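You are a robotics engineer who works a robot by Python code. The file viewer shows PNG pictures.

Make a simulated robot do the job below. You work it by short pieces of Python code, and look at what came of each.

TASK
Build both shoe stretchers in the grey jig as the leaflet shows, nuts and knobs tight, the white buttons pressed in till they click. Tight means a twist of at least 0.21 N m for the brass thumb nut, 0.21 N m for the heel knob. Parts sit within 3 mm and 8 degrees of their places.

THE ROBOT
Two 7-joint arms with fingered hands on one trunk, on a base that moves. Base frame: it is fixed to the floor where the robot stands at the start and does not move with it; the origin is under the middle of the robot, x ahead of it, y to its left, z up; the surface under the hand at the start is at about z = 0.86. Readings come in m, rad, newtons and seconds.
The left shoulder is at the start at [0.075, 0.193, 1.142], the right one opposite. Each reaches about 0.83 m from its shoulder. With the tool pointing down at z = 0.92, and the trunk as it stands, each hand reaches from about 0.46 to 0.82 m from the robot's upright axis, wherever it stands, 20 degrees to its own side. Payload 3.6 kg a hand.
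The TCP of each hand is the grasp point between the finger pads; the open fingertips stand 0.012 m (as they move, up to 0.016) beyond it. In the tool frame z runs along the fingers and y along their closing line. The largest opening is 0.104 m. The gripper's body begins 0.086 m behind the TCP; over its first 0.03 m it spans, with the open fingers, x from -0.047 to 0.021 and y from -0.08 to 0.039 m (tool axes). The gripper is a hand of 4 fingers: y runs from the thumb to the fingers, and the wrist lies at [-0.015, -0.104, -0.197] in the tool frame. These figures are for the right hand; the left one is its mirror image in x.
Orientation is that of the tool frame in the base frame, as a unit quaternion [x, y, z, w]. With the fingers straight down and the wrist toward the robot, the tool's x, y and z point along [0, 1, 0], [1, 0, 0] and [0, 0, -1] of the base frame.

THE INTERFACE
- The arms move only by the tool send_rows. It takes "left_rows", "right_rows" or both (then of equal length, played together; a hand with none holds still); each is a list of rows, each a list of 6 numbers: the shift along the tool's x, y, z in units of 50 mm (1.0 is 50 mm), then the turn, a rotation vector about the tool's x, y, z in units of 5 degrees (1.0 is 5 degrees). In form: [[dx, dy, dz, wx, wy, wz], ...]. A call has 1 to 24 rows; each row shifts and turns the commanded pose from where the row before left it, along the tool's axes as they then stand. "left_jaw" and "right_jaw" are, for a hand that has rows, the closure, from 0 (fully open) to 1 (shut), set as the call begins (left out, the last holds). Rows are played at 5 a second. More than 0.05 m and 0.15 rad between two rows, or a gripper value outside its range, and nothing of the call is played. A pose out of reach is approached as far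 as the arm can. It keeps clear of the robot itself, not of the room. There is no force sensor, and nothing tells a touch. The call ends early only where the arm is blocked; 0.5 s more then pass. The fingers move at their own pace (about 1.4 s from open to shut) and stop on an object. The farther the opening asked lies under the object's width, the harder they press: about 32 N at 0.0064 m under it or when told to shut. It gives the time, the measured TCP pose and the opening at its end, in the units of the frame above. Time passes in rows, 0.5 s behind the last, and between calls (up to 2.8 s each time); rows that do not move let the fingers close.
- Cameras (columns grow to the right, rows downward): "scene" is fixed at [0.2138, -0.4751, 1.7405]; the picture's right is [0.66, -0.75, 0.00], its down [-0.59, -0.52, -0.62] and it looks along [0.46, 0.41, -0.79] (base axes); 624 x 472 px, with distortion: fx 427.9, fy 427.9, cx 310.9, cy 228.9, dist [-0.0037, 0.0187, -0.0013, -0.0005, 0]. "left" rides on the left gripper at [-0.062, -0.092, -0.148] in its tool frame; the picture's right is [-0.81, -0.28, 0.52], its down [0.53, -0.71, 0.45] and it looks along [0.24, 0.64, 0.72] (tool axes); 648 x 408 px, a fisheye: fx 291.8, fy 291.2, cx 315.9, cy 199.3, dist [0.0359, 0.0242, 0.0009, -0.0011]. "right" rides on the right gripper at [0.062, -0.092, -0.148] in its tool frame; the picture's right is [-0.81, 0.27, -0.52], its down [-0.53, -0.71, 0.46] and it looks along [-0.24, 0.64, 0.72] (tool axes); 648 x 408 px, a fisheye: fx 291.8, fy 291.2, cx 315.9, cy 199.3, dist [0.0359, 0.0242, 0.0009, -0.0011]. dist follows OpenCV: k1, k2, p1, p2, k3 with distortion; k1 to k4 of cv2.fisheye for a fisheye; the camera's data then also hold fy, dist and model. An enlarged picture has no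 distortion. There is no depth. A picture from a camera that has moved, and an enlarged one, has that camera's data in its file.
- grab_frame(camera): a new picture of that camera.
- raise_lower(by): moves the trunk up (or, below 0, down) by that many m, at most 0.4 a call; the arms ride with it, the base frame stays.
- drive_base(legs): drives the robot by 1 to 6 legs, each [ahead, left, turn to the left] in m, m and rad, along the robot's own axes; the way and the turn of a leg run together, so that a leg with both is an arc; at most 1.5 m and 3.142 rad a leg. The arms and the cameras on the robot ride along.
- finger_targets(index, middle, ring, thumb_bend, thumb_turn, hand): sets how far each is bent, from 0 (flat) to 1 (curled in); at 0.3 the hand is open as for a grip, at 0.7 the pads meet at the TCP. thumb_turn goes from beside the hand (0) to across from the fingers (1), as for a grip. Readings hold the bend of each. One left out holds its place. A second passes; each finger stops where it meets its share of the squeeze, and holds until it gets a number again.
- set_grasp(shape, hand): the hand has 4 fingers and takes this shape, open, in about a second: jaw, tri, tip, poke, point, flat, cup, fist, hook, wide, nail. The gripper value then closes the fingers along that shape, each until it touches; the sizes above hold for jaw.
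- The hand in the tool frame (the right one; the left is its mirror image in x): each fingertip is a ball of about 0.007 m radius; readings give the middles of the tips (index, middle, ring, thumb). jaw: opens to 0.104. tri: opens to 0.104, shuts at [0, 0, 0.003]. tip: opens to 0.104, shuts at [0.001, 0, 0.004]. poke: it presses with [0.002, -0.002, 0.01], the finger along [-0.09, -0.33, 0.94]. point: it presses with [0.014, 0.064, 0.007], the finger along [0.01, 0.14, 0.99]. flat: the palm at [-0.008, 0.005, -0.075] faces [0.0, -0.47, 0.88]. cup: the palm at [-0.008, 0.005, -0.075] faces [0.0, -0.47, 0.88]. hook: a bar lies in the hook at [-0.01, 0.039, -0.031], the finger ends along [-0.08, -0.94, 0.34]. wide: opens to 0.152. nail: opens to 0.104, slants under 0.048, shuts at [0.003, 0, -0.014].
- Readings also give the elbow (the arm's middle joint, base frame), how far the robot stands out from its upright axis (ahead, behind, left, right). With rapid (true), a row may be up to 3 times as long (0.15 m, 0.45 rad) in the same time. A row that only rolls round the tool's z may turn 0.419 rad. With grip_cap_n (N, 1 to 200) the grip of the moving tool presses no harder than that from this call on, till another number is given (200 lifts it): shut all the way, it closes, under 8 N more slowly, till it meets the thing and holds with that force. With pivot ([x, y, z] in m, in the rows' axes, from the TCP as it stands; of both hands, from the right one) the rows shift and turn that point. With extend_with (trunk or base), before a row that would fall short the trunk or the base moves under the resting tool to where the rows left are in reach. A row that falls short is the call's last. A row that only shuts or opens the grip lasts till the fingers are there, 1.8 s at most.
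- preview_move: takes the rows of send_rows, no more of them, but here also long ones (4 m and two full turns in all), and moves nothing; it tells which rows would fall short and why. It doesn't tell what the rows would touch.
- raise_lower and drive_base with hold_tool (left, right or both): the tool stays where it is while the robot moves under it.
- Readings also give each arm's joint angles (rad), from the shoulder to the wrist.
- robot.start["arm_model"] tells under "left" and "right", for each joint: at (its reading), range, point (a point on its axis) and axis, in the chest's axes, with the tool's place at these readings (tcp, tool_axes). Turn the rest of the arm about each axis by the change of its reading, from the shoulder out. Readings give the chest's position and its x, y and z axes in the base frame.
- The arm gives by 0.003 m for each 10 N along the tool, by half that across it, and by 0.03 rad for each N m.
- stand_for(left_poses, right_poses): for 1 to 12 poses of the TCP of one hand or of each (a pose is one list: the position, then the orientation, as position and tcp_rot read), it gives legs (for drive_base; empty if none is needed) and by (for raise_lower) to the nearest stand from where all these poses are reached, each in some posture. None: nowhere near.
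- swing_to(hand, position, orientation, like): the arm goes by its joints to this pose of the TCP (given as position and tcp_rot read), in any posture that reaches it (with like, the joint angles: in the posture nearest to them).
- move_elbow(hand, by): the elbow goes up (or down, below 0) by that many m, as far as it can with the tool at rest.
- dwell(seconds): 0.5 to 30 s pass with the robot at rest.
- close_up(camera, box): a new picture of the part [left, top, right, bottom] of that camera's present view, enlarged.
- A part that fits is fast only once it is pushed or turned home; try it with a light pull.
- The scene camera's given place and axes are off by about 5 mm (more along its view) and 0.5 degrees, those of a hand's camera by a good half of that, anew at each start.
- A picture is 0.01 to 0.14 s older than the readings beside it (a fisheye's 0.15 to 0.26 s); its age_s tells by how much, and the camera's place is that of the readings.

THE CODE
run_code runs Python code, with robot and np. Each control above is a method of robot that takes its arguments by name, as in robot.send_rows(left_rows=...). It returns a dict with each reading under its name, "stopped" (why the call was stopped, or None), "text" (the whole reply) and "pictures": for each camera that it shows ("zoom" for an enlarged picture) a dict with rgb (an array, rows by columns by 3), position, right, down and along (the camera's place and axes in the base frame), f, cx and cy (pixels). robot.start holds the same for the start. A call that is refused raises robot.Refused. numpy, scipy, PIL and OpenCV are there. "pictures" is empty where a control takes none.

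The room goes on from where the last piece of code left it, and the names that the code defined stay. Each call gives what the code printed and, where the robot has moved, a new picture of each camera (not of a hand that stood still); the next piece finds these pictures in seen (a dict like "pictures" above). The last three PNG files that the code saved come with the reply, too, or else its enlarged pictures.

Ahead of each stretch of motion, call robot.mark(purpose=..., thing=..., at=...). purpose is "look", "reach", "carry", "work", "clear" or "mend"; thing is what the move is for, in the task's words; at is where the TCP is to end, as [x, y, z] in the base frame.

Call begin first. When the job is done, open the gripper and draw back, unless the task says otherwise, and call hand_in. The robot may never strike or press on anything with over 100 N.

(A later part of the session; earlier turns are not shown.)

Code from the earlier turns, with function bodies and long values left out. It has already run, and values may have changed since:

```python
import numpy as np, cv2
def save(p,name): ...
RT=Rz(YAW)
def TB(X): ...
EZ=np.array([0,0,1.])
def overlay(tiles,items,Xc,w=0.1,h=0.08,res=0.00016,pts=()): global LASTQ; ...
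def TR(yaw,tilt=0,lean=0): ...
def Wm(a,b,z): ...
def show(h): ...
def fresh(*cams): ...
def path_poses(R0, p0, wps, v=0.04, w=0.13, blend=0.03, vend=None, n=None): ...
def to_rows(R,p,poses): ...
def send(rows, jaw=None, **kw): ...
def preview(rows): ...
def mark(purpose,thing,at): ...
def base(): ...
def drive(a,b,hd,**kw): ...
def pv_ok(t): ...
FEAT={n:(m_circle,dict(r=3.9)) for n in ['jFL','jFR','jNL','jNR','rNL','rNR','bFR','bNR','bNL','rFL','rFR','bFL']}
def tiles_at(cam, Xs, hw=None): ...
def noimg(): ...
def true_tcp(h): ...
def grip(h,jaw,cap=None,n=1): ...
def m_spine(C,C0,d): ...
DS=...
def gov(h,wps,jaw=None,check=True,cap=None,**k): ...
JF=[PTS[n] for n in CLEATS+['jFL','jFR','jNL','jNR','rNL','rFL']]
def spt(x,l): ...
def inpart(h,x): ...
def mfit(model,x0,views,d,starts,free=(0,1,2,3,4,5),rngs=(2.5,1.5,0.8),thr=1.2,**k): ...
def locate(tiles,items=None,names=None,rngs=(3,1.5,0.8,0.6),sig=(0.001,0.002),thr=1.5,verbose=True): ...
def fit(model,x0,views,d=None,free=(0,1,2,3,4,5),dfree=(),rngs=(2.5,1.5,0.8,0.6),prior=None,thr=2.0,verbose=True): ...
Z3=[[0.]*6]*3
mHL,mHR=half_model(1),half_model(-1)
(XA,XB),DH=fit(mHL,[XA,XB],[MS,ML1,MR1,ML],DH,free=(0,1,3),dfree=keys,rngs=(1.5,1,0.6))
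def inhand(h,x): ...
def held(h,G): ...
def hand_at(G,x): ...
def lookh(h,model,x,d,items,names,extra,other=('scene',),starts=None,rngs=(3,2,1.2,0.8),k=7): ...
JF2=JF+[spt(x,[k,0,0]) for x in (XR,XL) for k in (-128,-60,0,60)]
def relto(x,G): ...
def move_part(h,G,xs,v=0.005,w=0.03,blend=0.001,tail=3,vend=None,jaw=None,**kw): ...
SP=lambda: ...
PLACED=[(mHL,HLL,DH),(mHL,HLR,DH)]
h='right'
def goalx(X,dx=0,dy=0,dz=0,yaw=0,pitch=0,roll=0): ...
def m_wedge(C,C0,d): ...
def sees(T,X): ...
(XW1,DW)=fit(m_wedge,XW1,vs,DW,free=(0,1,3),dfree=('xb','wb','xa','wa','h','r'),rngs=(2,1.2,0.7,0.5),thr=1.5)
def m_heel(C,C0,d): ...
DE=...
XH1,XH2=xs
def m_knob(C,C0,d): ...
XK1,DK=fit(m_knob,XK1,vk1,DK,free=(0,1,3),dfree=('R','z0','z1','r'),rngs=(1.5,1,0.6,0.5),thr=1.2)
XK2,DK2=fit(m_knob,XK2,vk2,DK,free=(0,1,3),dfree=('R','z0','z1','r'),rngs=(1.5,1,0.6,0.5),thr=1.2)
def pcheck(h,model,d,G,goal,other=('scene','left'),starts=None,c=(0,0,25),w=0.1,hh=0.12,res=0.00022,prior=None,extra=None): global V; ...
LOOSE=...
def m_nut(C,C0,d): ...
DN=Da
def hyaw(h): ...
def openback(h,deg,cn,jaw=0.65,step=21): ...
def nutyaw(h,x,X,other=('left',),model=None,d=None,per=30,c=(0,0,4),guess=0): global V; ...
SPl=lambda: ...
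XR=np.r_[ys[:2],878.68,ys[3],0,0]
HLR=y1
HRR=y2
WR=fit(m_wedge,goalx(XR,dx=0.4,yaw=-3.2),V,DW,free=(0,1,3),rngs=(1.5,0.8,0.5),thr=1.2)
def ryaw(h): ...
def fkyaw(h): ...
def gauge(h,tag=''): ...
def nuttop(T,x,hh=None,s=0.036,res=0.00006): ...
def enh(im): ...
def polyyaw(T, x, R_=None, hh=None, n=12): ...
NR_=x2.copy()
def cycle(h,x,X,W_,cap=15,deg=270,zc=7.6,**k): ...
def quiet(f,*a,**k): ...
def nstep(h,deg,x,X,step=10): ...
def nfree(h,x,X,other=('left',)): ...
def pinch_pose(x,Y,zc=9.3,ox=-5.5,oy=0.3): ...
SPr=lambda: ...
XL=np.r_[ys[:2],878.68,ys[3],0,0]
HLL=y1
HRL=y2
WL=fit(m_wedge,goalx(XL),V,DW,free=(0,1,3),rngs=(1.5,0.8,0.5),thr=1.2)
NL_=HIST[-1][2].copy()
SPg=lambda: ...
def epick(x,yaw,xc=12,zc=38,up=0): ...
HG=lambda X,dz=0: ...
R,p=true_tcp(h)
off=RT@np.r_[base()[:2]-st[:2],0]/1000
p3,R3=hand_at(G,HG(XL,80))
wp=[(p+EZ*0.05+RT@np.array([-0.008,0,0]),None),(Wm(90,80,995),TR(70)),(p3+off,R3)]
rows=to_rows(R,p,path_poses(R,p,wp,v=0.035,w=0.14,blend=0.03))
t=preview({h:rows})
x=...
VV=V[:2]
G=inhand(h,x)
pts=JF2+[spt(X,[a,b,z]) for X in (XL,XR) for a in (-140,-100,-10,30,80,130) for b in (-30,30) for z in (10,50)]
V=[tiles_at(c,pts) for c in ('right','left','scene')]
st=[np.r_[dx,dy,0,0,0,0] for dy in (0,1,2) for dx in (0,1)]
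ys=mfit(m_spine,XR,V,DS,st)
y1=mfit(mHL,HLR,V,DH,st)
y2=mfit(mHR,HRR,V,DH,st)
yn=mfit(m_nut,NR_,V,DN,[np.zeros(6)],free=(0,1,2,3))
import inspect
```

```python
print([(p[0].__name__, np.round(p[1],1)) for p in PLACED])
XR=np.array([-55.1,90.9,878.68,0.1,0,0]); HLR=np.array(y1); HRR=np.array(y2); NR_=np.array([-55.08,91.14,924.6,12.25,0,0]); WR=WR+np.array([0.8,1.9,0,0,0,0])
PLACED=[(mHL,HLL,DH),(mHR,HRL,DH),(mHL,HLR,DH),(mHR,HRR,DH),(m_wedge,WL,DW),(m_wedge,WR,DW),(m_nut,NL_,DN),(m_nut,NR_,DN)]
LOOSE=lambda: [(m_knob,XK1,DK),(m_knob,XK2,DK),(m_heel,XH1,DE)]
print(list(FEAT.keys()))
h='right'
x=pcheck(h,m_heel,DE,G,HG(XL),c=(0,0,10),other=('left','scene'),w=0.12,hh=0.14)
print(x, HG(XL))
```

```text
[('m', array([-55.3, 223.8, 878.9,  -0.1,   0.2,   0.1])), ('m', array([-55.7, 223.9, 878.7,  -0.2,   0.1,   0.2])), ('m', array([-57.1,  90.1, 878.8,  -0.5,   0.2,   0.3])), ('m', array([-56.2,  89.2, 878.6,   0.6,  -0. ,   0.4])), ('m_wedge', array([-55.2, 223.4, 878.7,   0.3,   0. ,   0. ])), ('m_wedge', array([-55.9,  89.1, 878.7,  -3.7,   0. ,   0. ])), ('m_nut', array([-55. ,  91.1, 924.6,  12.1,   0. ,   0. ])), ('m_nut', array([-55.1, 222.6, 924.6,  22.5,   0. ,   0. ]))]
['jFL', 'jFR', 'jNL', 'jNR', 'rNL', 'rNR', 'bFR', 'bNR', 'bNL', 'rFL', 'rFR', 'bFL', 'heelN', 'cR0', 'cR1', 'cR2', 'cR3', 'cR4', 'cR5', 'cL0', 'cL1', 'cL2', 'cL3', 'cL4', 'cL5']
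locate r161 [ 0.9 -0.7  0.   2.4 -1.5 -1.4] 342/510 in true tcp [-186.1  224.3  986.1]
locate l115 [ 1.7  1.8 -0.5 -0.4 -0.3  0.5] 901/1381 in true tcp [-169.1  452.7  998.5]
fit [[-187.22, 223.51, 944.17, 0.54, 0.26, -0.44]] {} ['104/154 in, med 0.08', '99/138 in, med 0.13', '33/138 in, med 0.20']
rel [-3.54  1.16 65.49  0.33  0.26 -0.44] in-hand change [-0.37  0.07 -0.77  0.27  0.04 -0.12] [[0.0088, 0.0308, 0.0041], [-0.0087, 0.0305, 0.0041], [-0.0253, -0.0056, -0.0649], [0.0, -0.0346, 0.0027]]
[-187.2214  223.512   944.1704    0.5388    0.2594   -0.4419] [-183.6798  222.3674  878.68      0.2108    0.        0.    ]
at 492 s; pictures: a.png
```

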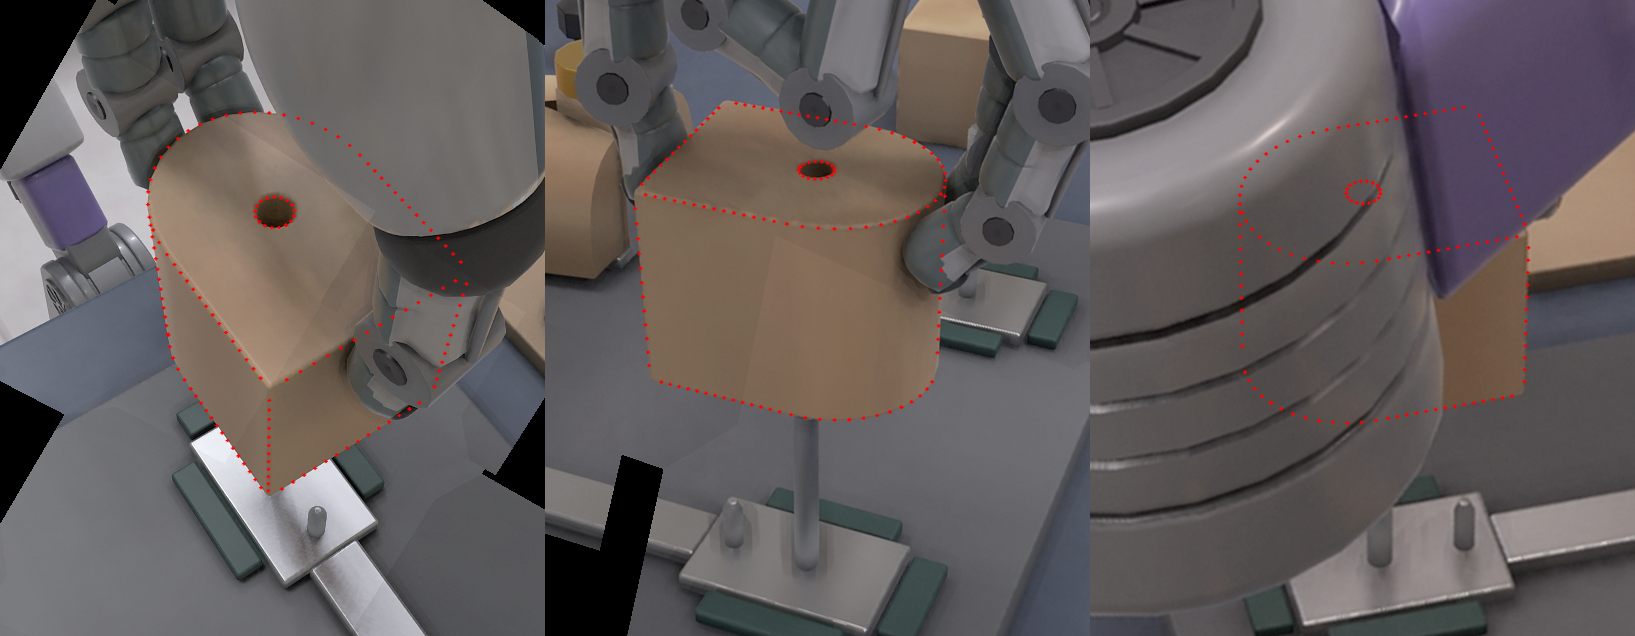

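```python
print(DS)
save(np.hstack([overlay(v,[(m_spine,XL,DS)],spt(HG(XL),[5,0,20]),0.09,0.1,0.00016) for v in V]),'a.png')
xs=mfit(m_spine,XL,V[:2],DS,[np.zeros(6)],free=(0,1,3),rngs=(1.5,1,0.7))
print(xs,HG(xs))
```

```text
{'t': np.float64(5.042819949564181), 'hw': np.float64(23.974514260873605), 'bw': np.float64(7.75674621746523), 'rw': np.float64(15.749315104515665), 'xf': np.float64(105.95202895327681), 'xb': np.float64(-15.908253313379902), 'xh': np.float64(-100.9161372211499), 'xe': np.float64(-149.54391944519634), 'p1x': np.float64(92.12883315185893), 'p1y': np.float64(12.99905382172433), 'p2x': np.float64(43.06167406814478), 'p2y': np.float64(16.059669640531283), 'p3x': np.float64(-107.735638657193), 'sx': np.float64(-128.22963826535786), 'pr': np.float64(2.993433721244813), 'sr': np.float64(2.948420778015408), 'r': np.float64(0.7915002165075481), 'ph': np.float64(14.152445801868524), 'sh': np.float64(57.16727759967337), 'ptr': np.float64(1.0726679264932741), 'str_': np.float64(1.9238103470980121)}
fit [[-55.53, 223.17, 878.68, 0.2, 0.0, 0.0]] {} ['50/315 in, med 0.31', '121/327 in, med 0.18']
[-55.5341 223.1685 878.68     0.1988   0.       0.    ] [-183.763   222.7235  878.68      0.1988    0.        0.    ]
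at 492 s; pictures: a.png
```

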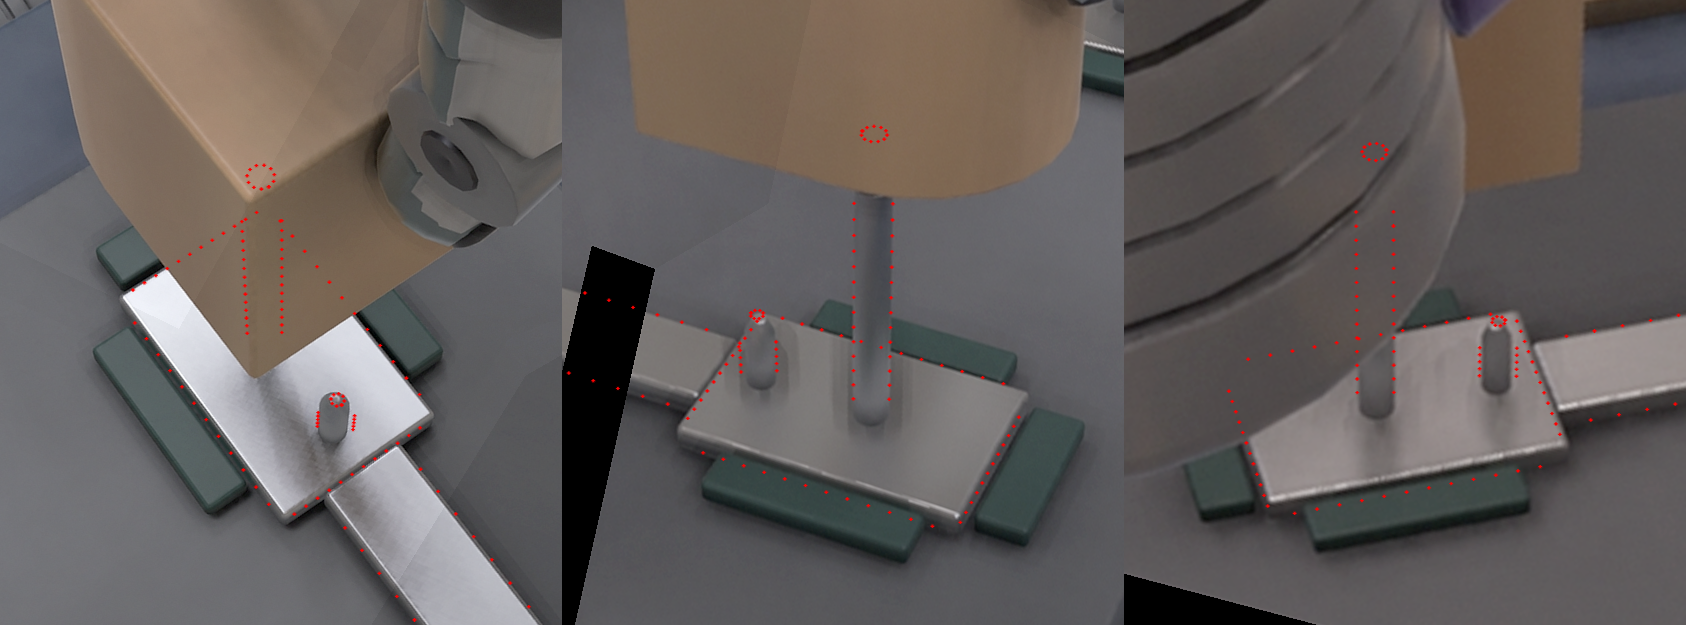

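```python
XL=np.array([-55.5,223.0,878.68,0.2,0,0])
G=inhand(h,x)
robot.mark(purpose='carry',thing='heel block',at=[float(v) for v in hand_at(G,HG(XL,0))[0]])
move_part(h,G,[HG(XL,63),HG(XL,59.5)],v=0.003,tail=3)
x=pcheck(h,m_heel,DE,G,HG(XL),c=(0,0,10),other=('left',),w=0.12,hh=0.14)
```

```text
right tcp [-181.1  221.5  980.6] yaw,tilt,side [-179.57    0.16   -1.29] w 0.0492 bend [0.52, 0.52, 1.0, 0.51, 1.0] q [2.217, 0.03, -1.646, 0.946, 2.255, -1.946, -2.131] t 493.2
locate r162 [ 0.5 -0.3  0.   1.7 -1.4 -0.6] 330/486 in true tcp [-181.8  222.8  980.4]
locate l116 [ 1.8  2.  -0.4 -0.3 -0.4  0.5] 949/1378 in true tcp [-169.1  452.6  998.3]
fit [[-182.9, 222.96, 938.55, 0.66, 0.46, 0.77]] {} ['103/154 in, med 0.09', '102/138 in, med 0.15']
rel [ 0.83  0.4  59.87  0.46  0.46  0.77] in-hand change [-0.18  0.54  0.13  0.13  0.49  0.7 ] [[0.0088, 0.0308, 0.0041], [-0.0095, 0.0312, 0.003], [-0.0244, -0.0045, -0.066], [0.0, -0.0346, 0.0027]]
at 493 s; pictures: scene, right, a.png
```

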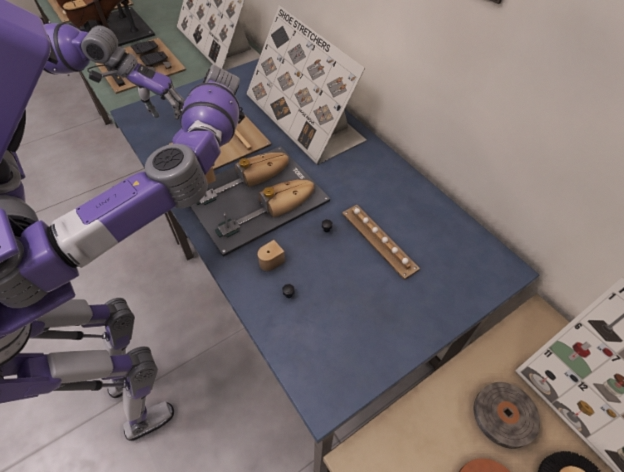

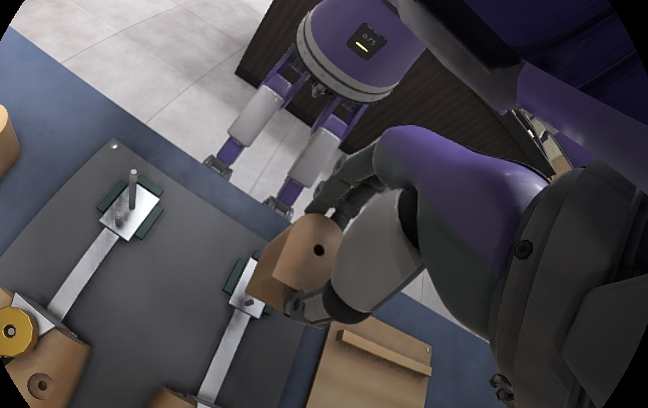

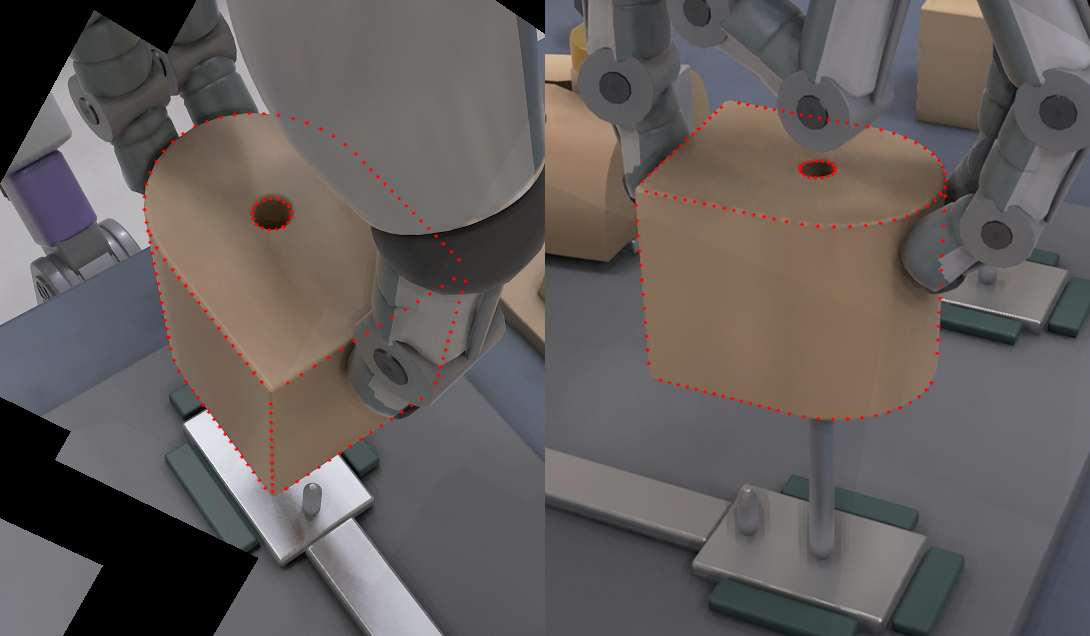

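```python
G=inhand(h,x)
move_part(h,G,[HG(XL,56),HG(XL,48)],v=0.003,tail=1)
x=pcheck(h,m_heel,DE,G,HG(XL),c=(0,0,10),other=('left',),w=0.12,hh=0.14)
```

```text
right tcp [-181.3  222.5  969.5] yaw,tilt,side [179.93  -0.29  -0.94] w 0.0492 bend [0.52, 0.52, 1.0, 0.51, 1.0] q [2.197, 0.037, -1.648, 0.967, 2.238, -1.92, -2.121] t 494.7
locate r163 [ 2.2 -1.5 -0.9  1.1 -0.5 -2.6] 650/1031 in true tcp [-182.7  223.4  969.4]
locate l116 [ 1.6  2.  -0.3 -0.3 -0.   0.3] 911/1348 in true tcp [-169.   452.6  998.3]
fit [[-183.6, 223.3, 927.21, -0.0, 0.0, 0.14]] {} ['109/154 in, med 0.09', '94/138 in, med 0.16']
rel [ 0.13  0.74 48.53 -0.2   0.    0.14] in-hand change [-0.15 -0.11 -0.37 -0.16 -0.03 -0.36] [[0.0088, 0.0308, 0.0041], [-0.0095, 0.0312, 0.003], [-0.0244, -0.0045, -0.066], [0.0, -0.0346, 0.0027]]
at 495 s; pictures: scene, right, a.png
```

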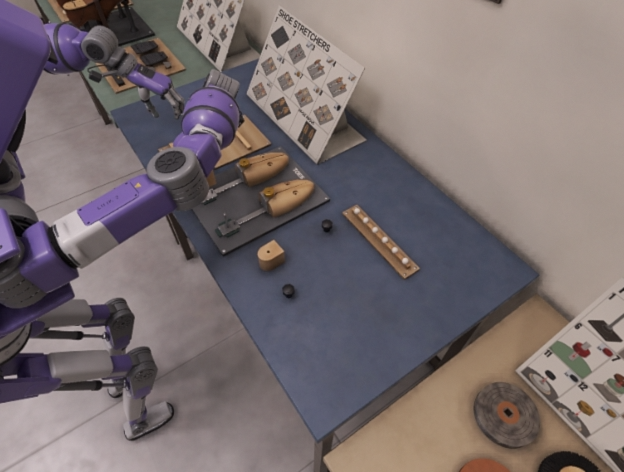

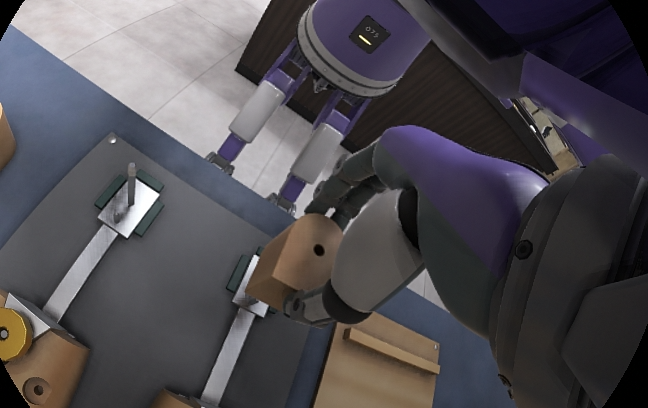

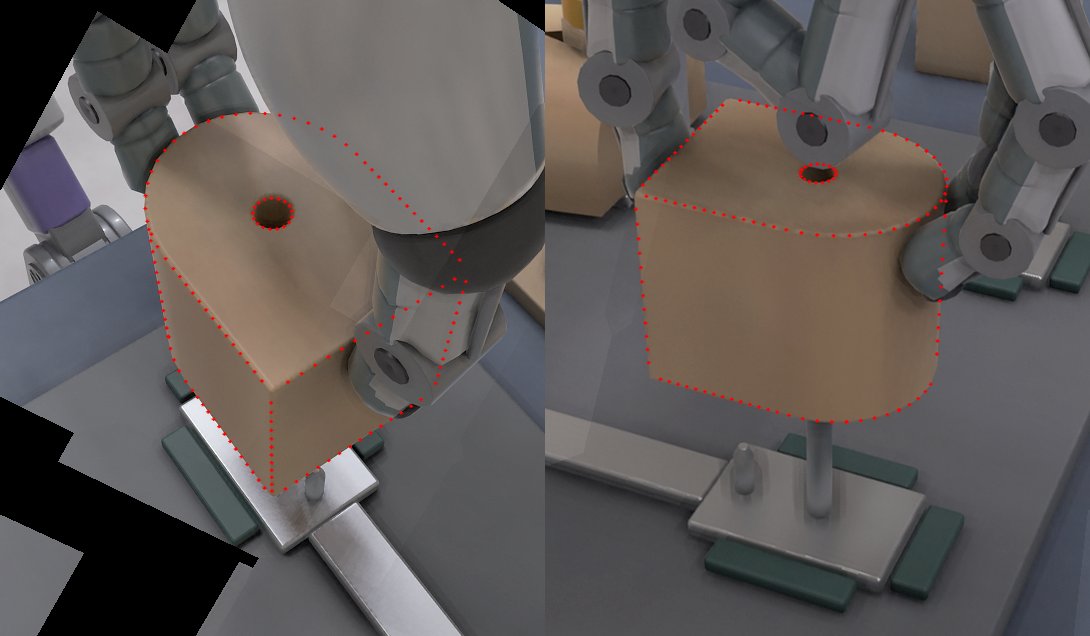

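```python
G=inhand(h,x)
move_part(h,G,[HG(XL,18),HG(XL,9)],v=0.006,vend=0.003,tail=1)
x=pcheck(h,m_heel,DE,G,HG(XL),c=(0,0,20),other=('left',),w=0.12,hh=0.14)
```

```text
right tcp [-182.8  222.3  928.9] yaw,tilt,side [-179.98   -0.67   -0.49] w 0.0492 bend [0.52, 0.52, 1.0, 0.51, 1.0] q [2.149, 0.04, -1.691, 0.986, 2.204, -1.855, -2.143] t 496.9
locate r164 [ 0.7 -0.7  0.5  0.9  1.  -2. ] 532/798 in true tcp [-183.1  223.3  929.8]
locate l117 [ 1.7  2.1  0.   0.  -0.2  0.1] 872/1265 in true tcp [-168.8  452.5  998.2]
fit [[-183.5, 223.01, 888.08, -0.05, -0.21, 0.1]] {} ['109/154 in, med 0.12', '80/138 in, med 0.21']
rel [ 0.23  0.46  9.4  -0.25 -0.21  0.1 ] in-hand change [ 0.31  0.03  0.48 -0.08  0.12  0.26] [[0.0088, 0.0308, 0.0041], [-0.0095, 0.029, 0.0033], [-0.0244, -0.0045, -0.066], [0.0, -0.0346, 0.0027]]
at 497 s; pictures: scene, right, a.png
```

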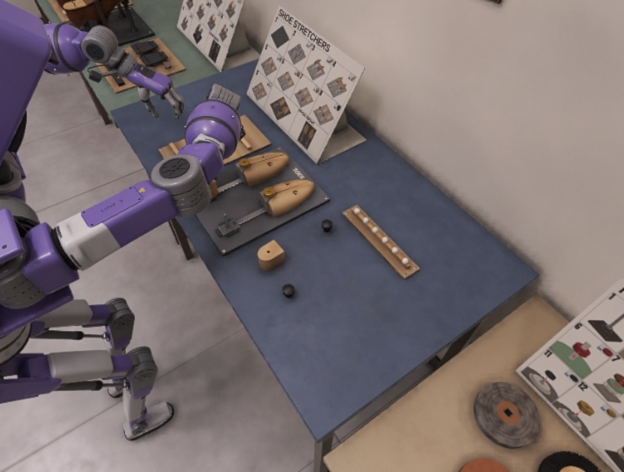

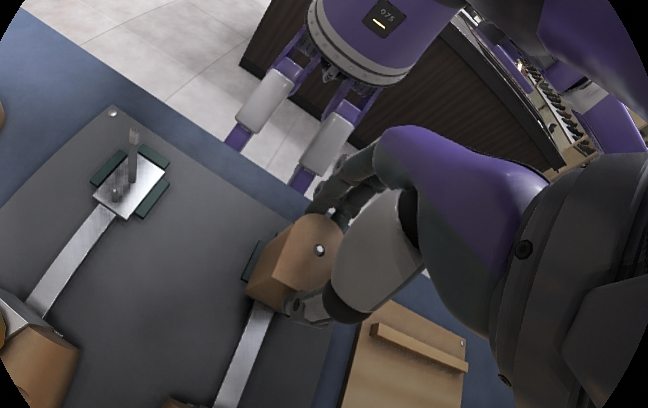

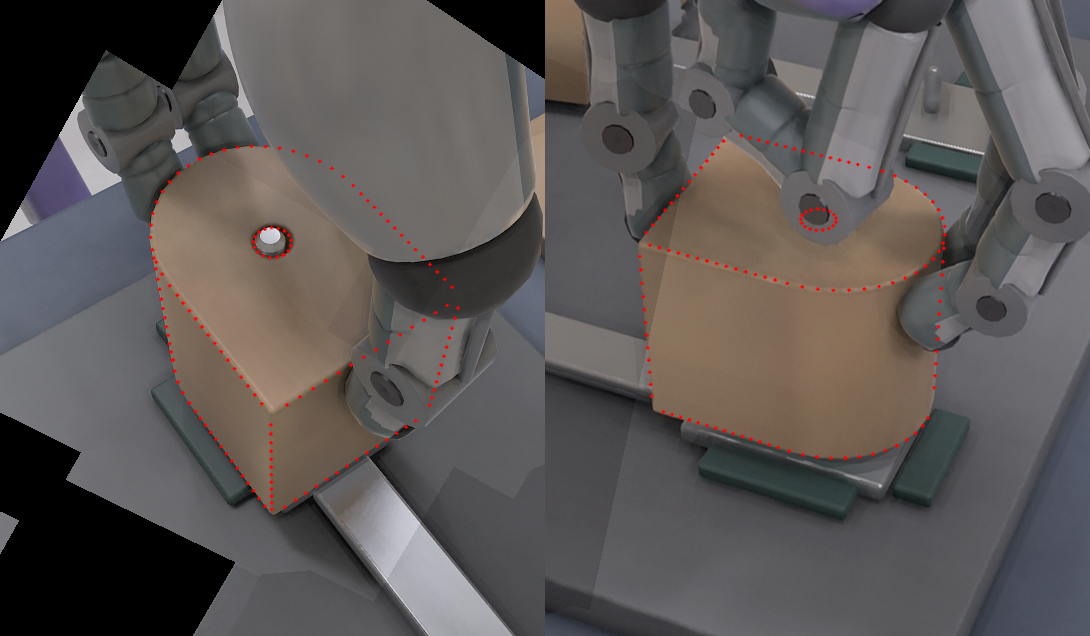

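```python
G=inhand(h,x)
move_part(h,G,[HG(XL,-0.8)],v=0.004,vend=0.002,tail=2)
x=pcheck(h,m_heel,DE,G,HG(XL),c=(0,0,20),other=('left',),w=0.12,hh=0.14)
```

```text
right tcp [-182.4  220.7  920.2] yaw,tilt,side [-179.57   -0.37   -0.29] w 0.049 bend [0.51, 0.52, 1.0, 0.51, 1.0] q [2.131, 0.035, -1.695, 0.974, 2.189, -1.857, -2.159] t 498.2
locate r165 [-0.7 -2.4  0.4  0.6  1.4 -1. ] 486/715 in true tcp [-183.4  222.   920.5]
locate l118 [ 1.9  2.1 -0.1  0.3 -0.4  0.3] 851/1220 in true tcp [-169.1  452.6  998.1]
fit [[-183.89, 221.91, 879.06, 0.61, -0.18, 0.25]] {} ['106/154 in, med 0.12', '82/138 in, med 0.16']
rel [-0.16 -0.65  0.38  0.41 -0.18  0.25] in-hand change [ 0.06  0.49  0.29  0.26 -0.26  0.49] [[0.0088, 0.0308, 0.0041], [-0.0088, 0.0309, 0.0038], [-0.0244, -0.0045, -0.066], [0.0, -0.0346, 0.0027]]
at 498 s; pictures: scene, right, a.png
```

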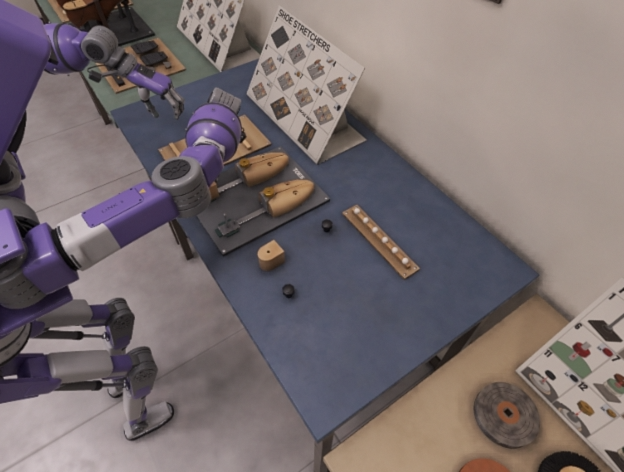

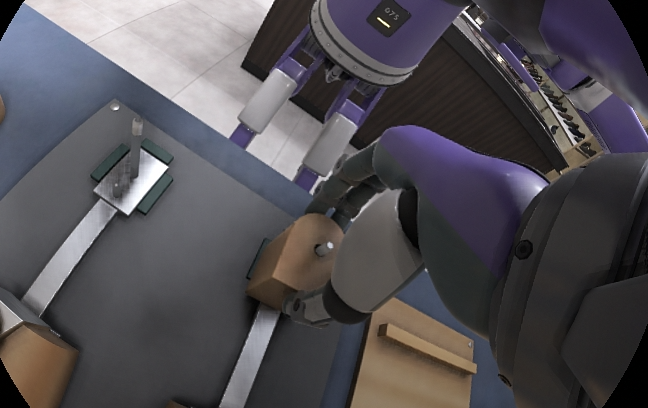

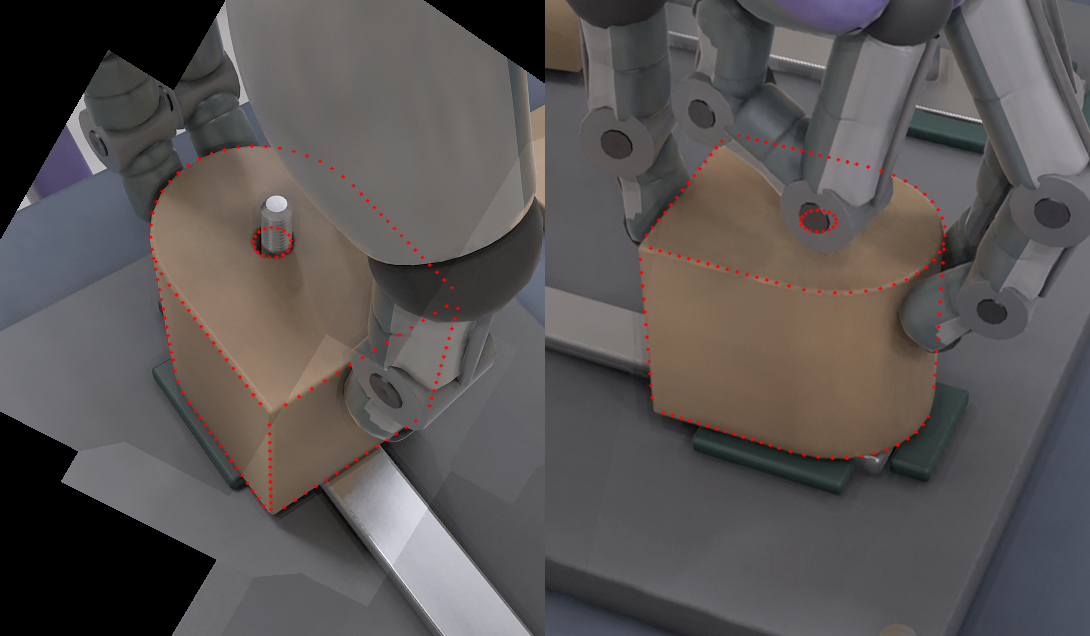

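```python
EL=np.array([-183.8,222.3,878.68,0.5,0,0]); PLACED.append((m_heel,EL,DE))
robot.mark(purpose='clear',thing='heel block',at=[float(v) for v in true_tcp(h)[1]+[0,0,0.05]])
grip(h,1-0.068/0.104,n=2)
p1,R1=epick(XH1,90,xc=12,zc=38,up=32)
R0,p0=true_tcp(h)
print(p1,TB(p1) if callable(TB) else TB)
noimg()
```

```text
right tcp [-183.4  221.3  918.7] yaw,tilt,side [-179.57   -0.37   -0.29] w 0.0683 bend [0.44, 0.44, 0.95, 0.44, 0.99] q [2.128, 0.035, -1.696, 0.976, 2.187, -1.854, -2.157] t 499.8
[[0.0093, 0.0396, 0.0043], [-0.0096, 0.041, 0.004], [-0.0256, -0.0075, -0.056], [0.0002, -0.0415, 0.0029]]
[ 0.5983 -0.0186  0.9354] [-0.1326 -0.0533  0.9354]
at 500 s; pictures: scene, right, z.png
```

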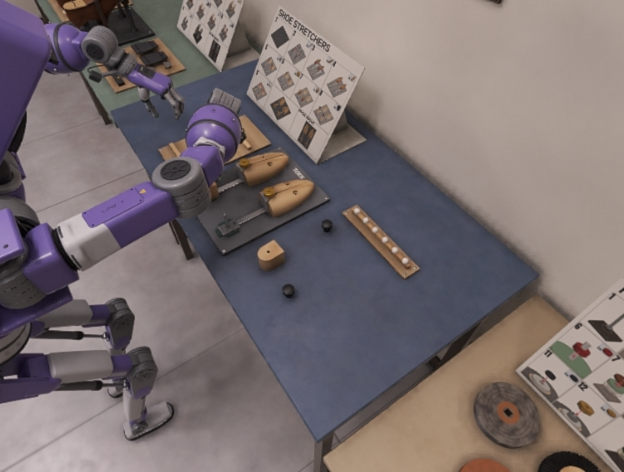

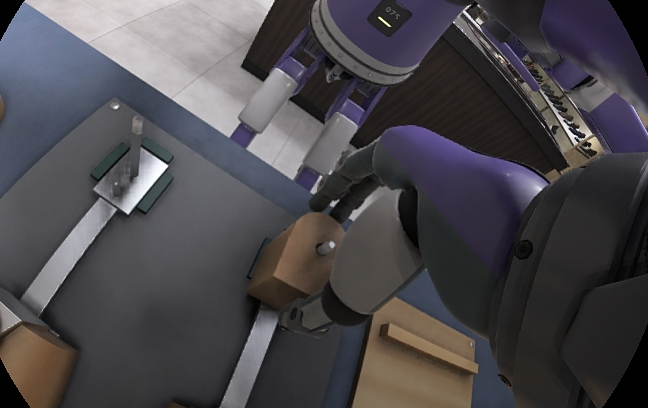

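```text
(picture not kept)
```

```python
robot.mark(purpose='reach',thing='heel block',at=[float(v) for v in epick(XH1,90)[0]])
p1,R1=epick(XH1,90,xc=12,zc=38,up=26)
R0,p0=true_tcp(h)
pa=p0+[0,0,0.052]; pb=np.array([*(p1[:2]+0.12*(p0[:2]-p1[:2])),0.972])
gov(h,[(pa,R0),(pb,R1),(p1,R1)],v=0.04,w=0.14,blend=0.025)
send({h:Z3}) if False else None
FEAT.pop('heelN',None)
LOOSE=lambda: [(m_knob,XK1,DK),(m_knob,XK2,DK)]
y,V=lookh(h,m_heel,XH1,DE,SP()+LOOSE(),[n for n in FEAT if n[0] in 'jr'],list(JF2)+list(JF),other=('scene',))
print(y-XH1)
save(np.hstack([overlay(v,[(m_heel,y,DE)],spt(y,[0,0,25]),0.12,0.12,0.00022) for v in V]),'a.png')
```

```text
right tcp [-132.6  -53.9  928.3] yaw,tilt,side [93.38  0.34  0.03] w 0.0683 bend [0.44, 0.44, 0.95, 0.44, 0.99] q [2.157, 0.981, -1.71, 1.368, 2.258, -1.307, -1.356] t 503.4
locate r167 [-0.7 -1.2 -2.1  3.6  2.3  0.1] 333/661 in true tcp [-132.2  -52.9  930.2]
fit [[-144.7, -56.5, 859.93, 3.37, 0.03, 0.34]] {} ['122/138 in, med 0.05', '6/138 in, med 0.10']
[-0.0809 -2.5159 -1.8714 -0.039   0.0321  0.3418]
at 503 s; pictures: scene, right, a.png
```

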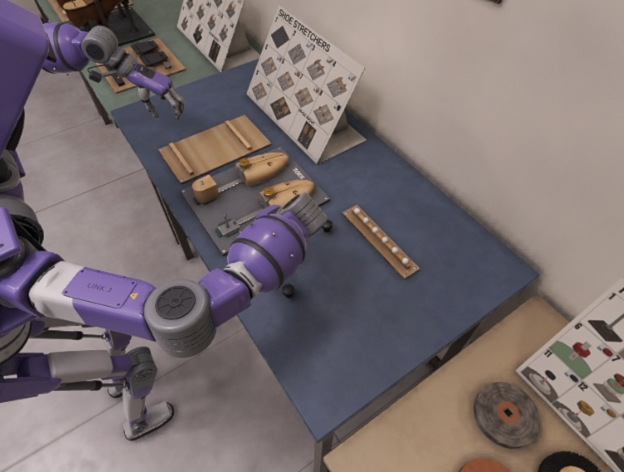

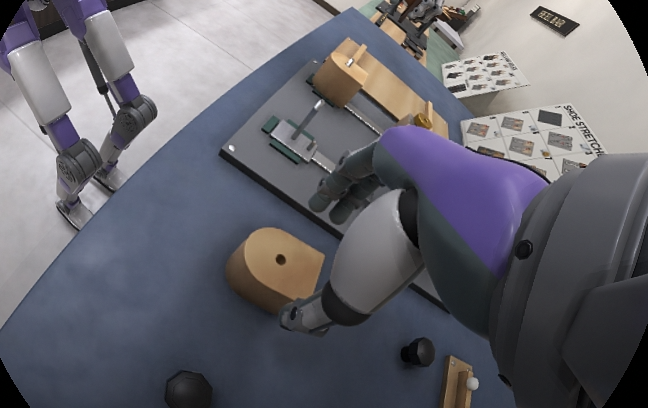

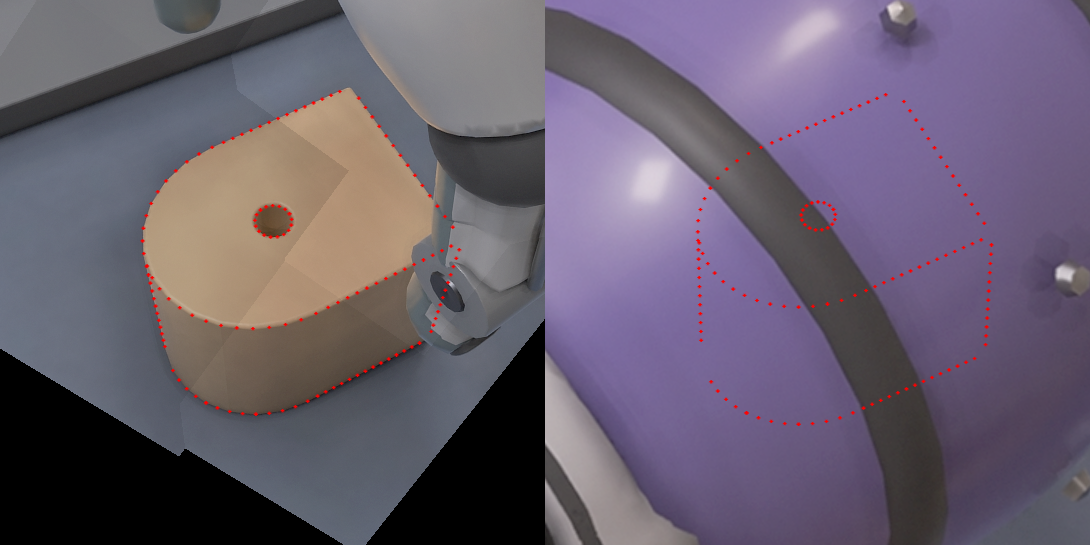

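```python
y,V=lookh(h,m_heel,y,DE,SP()+LOOSE(),[n for n in FEAT if n[0] in 'jr'],list(JF2)+list(JF),other=())
print(y-XH1)
p1,R1=epick(y,90,xc=12,zc=38)
gov(h,[(p1,R1)],v=0.012,vend=0.004,jaw=1-0.058/0.104)
grip(h,1,cap=15,n=3)
y2,V=lookh(h,m_heel,y,DE,SP()+LOOSE(),[n for n in FEAT if n[0] in 'jr'],list(JF2)+list(JF),other=())
print(y2-y); print(inpart(h,y2) if 'inpart' in globals() else '')
save(np.hstack([overlay(v,[(m_heel,y2,DE)],spt(y2,[0,0,25]),0.12,0.12,0.00022) for v in V]),'a.png')
```

```text
locate r167 [ 1.3 -4.3 -1.4  1.1  1.1 -0.9] 597/944 in true tcp [-132.1  -50.   931.9]
fit [[-144.59, -53.83, 861.64, 3.32, -0.01, 0.22]] {} ['121/138 in, med 0.05']
[ 0.0292  0.1549 -0.162  -0.089  -0.0063  0.2165]
right tcp [-132.   -57.7  901.3] yaw,tilt,side [93.38 -0.45 -0.16] w 0.0579 bend [0.48, 0.48, 0.95, 0.47, 1.0] q [2.112, 0.983, -1.723, 1.368, 2.239, -1.265, -1.386] t 504.7
right tcp [-133.1  -58.4  899.9] yaw,tilt,side [93.38 -0.34 -0.03] w 0.0378 bend [0.55, 0.56, 1.0, 0.55, 1.0] q [2.11, 0.983, -1.723, 1.368, 2.239, -1.264, -1.386] t 506.5
[[0.0089, 0.0257, 0.0043], [-0.009, 0.0249, 0.0047], [-0.025, -0.0068, -0.0634], [0.0002, -0.0279, 0.0032]]
locate r169 [ 1.5 -0.7 -0.8 -1.3  1.4 -0.6] 595/946 in true tcp [-133.1  -56.4  900.5]
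fit [[-145.02, -58.44, 861.96, 2.5, 0.09, -0.1]] {} ['85/138 in, med 0.07']
[-0.4303 -4.6143  0.3178 -0.8203  0.0958 -0.3159]
[[  2.7  27.   34.1]
 [ 20.6  26.5  33.7]
 [ 36.9  -4.7 102. ]
 [ 12.2 -26.4  35.4]]
at 507 s; pictures: scene, right, a.png
```

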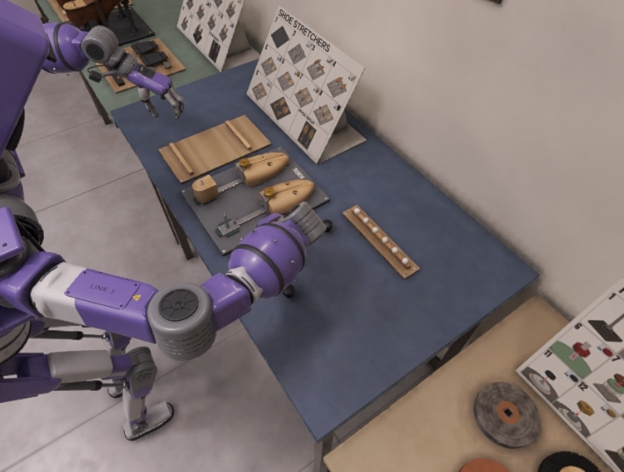

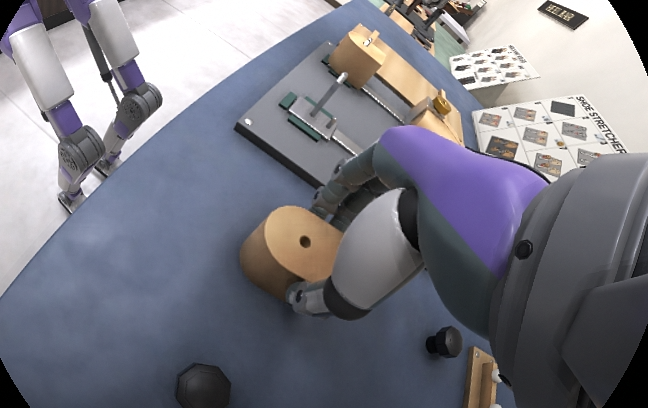

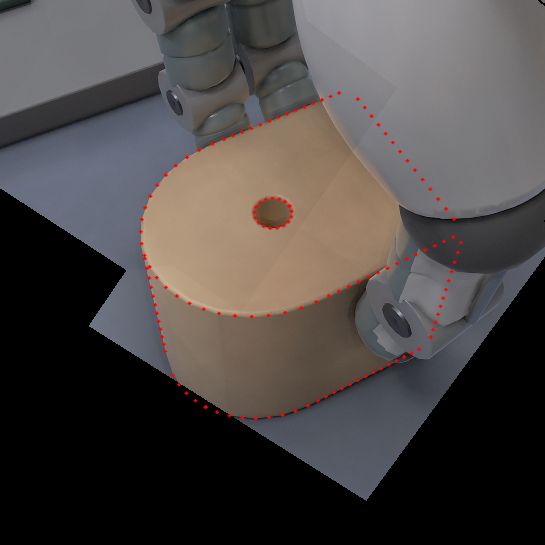

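```python
G=inhand(h,y2)
robot.mark(purpose='carry',thing='heel block',at=[float(v) for v in hand_at(G,HG(XR,0))[0]])
xa=np.array([-147,-54,925,2,0,0.]); xb=np.array([-180,50,951,0.3,0,0.]); xc_=HG(XR,64)
R,p=true_tcp(h); rows=to_rows(R,p,path_poses(R,p,[hand_at(G,x_) for x_ in (xa,xb,xc_)],v=0.03,w=0.1,blend=0.03,vend=0.006))
print(pv_ok(preview({h:rows})))
move_part(h,G,[xa,xb,xc_],v=0.03,w=0.1,blend=0.03,vend=0.006,tail=3)
x=pcheck(h,m_heel,DE,G,HG(XR),c=(0,0,10),other=('left','scene'),w=0.12,hh=0.14)
```

```text
True
right tcp [-171.    91.5  982.4] yaw,tilt,side [90.73 -0.23 -0.03] w 0.0374 bend [0.55, 0.56, 1.0, 0.55, 1.0] q [2.297, 0.857, -1.731, 1.733, 2.162, -1.077, -0.838] t 509.5
locate r170 [ 0.8 -1.2  0.4  4.5 -1.1 -6.6] 678/936 in true tcp [-171.3   92.1  982.6]
locate l119 [1.4 2.3 0.  0.4 0.7 0.7] 1090/1597 in true tcp [-168.6  452.8  998.1]
fit [[-182.37, 90.45, 943.95, -0.19, -1.28, 0.07]] {} ['103/138 in, med 0.05', '87/138 in, med 0.14', '20/138 in, med 0.44']
rel [ 0.96 -0.22 65.27 -0.29 -1.28  0.07] in-hand change [ 0.91 -0.21 -0.17 -0.46 -1.32 -0.1 ] [[0.0089, 0.0257, 0.0043], [-0.009, 0.0249, 0.0047], [-0.0247, -0.005, -0.0662], [0.0002, -0.0279, 0.0032]]
at 509 s; pictures: scene, right, a.png
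```

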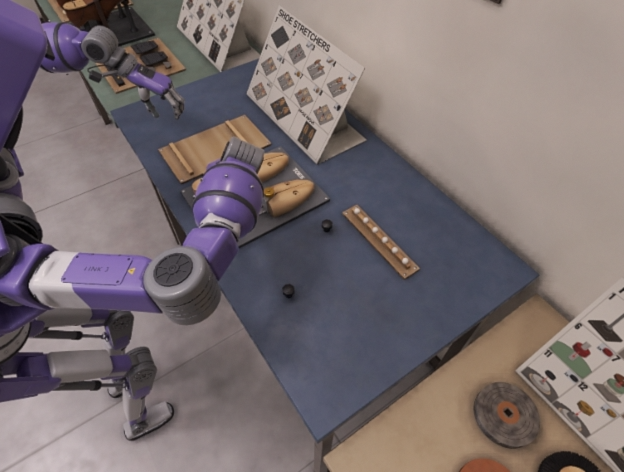

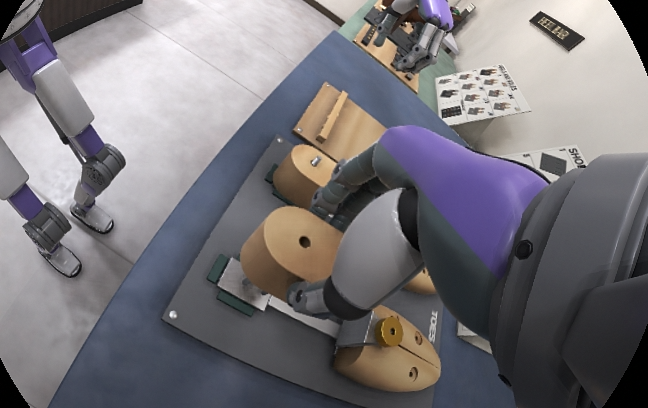

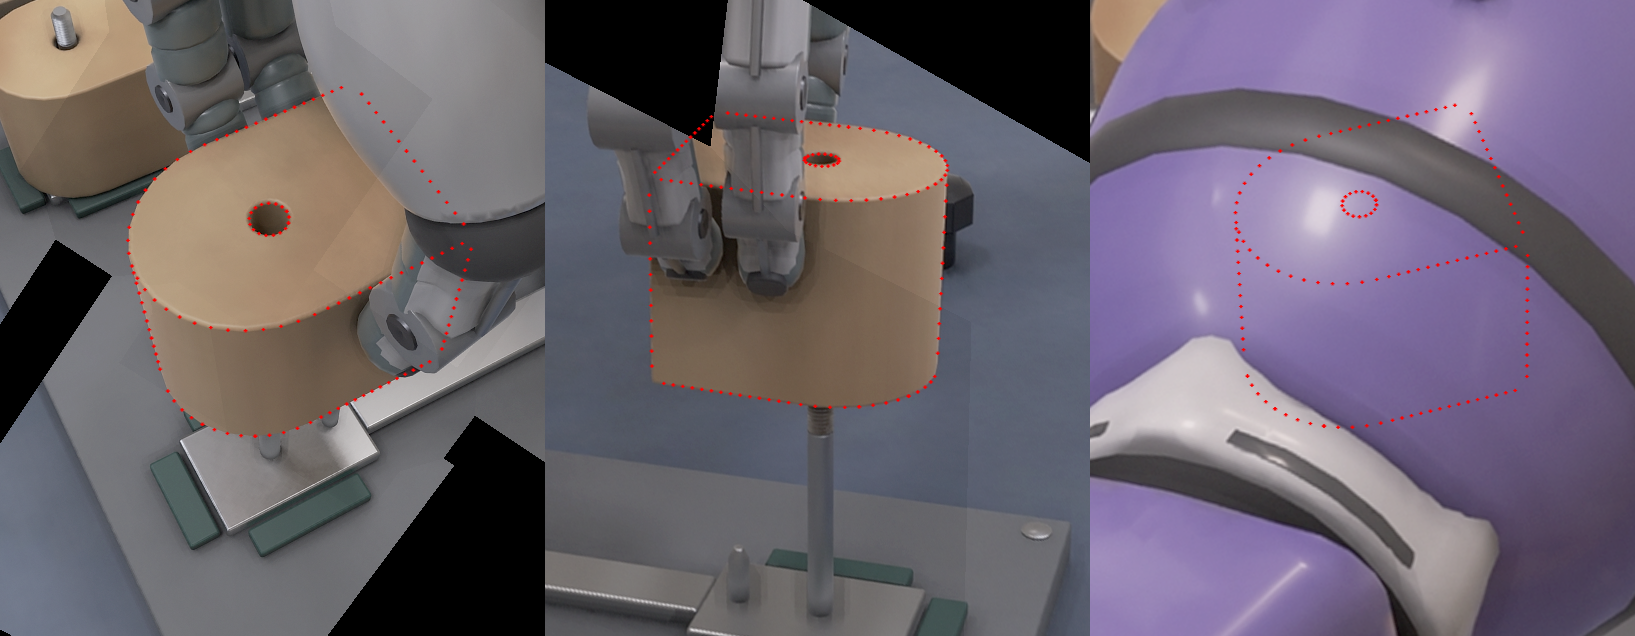

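```python
save(np.hstack([overlay(v,[(m_spine,XR,DS)],spt(HG(XR),[5,0,20]),0.09,0.1,0.00016) for v in V[:2]]),'a.png')
xs=mfit(m_spine,XR,V[:2],DS,[np.zeros(6)],free=(0,1,3),rngs=(1.5,1,0.7))
print(xs,HG(xs),HG(XR))
```

```text
fit [[-55.05, 90.71, 878.68, -0.1, 0.0, 0.0]] {} ['93/327 in, med 0.18', '111/327 in, med 0.28']
[-55.0485  90.7143 878.68    -0.1023   0.       0.    ] [-183.2779   90.9432  878.68     -0.1023    0.        0.    ] [-183.3294   90.6762  878.68      0.1       0.        0.    ]
at 509 s; pictures: a.png
```

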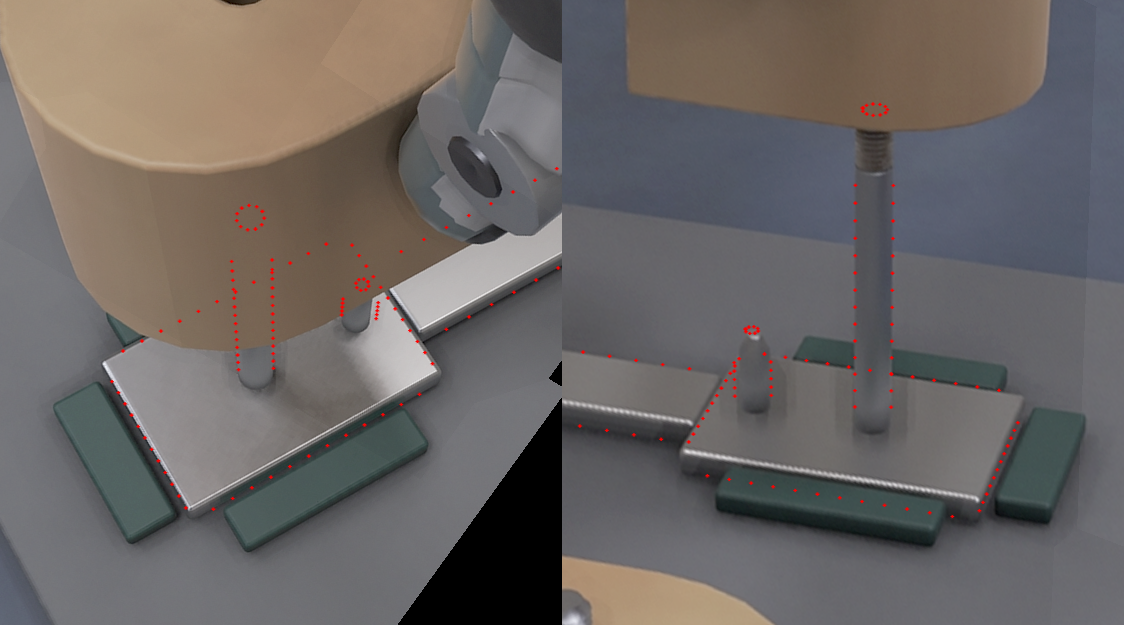

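```python
XR=np.array([-55.08,90.85,878.68,0.0,0,0])
G=inhand(h,x)
move_part(h,G,[HG(XR,60),HG(XR,56),HG(XR,48)],v=0.003,tail=1)
x=pcheck(h,m_heel,DE,G,HG(XR),c=(0,0,10),other=('left',),w=0.12,hh=0.14)
```

```text
right tcp [-172.    91.1  964.1] yaw,tilt,side [91.19 -0.25  1.13] w 0.0374 bend [0.55, 0.56, 1.0, 0.55, 1.0] q [2.253, 0.846, -1.733, 1.716, 2.157, -1.068, -0.86] t 511.3
locate r171 [ 1.3 -1.5 -0.   1.3  1.9 -1.5] 643/891 in true tcp [-171.4   92.8  964.9]
locate l120 [ 1.3  2.3 -0.   0.6  0.7  0.8] 1097/1611 in true tcp [-168.6  452.8  998.1]
fit [[-183.22, 91.16, 926.45, 0.05, -0.2, 0.04]] {} ['105/138 in, med 0.06', '89/138 in, med 0.18']
rel [ 0.09  0.31 47.77  0.05 -0.2   0.04] in-hand change [ 0.05 -0.08  0.02  0.22 -0.14 -0.08] [[0.0089, 0.0257, 0.0043], [-0.009, 0.0249, 0.0047], [-0.0247, -0.005, -0.0662], [0.0002, -0.0279, 0.0032]]
at 511 s; pictures: scene, right, a.png
```

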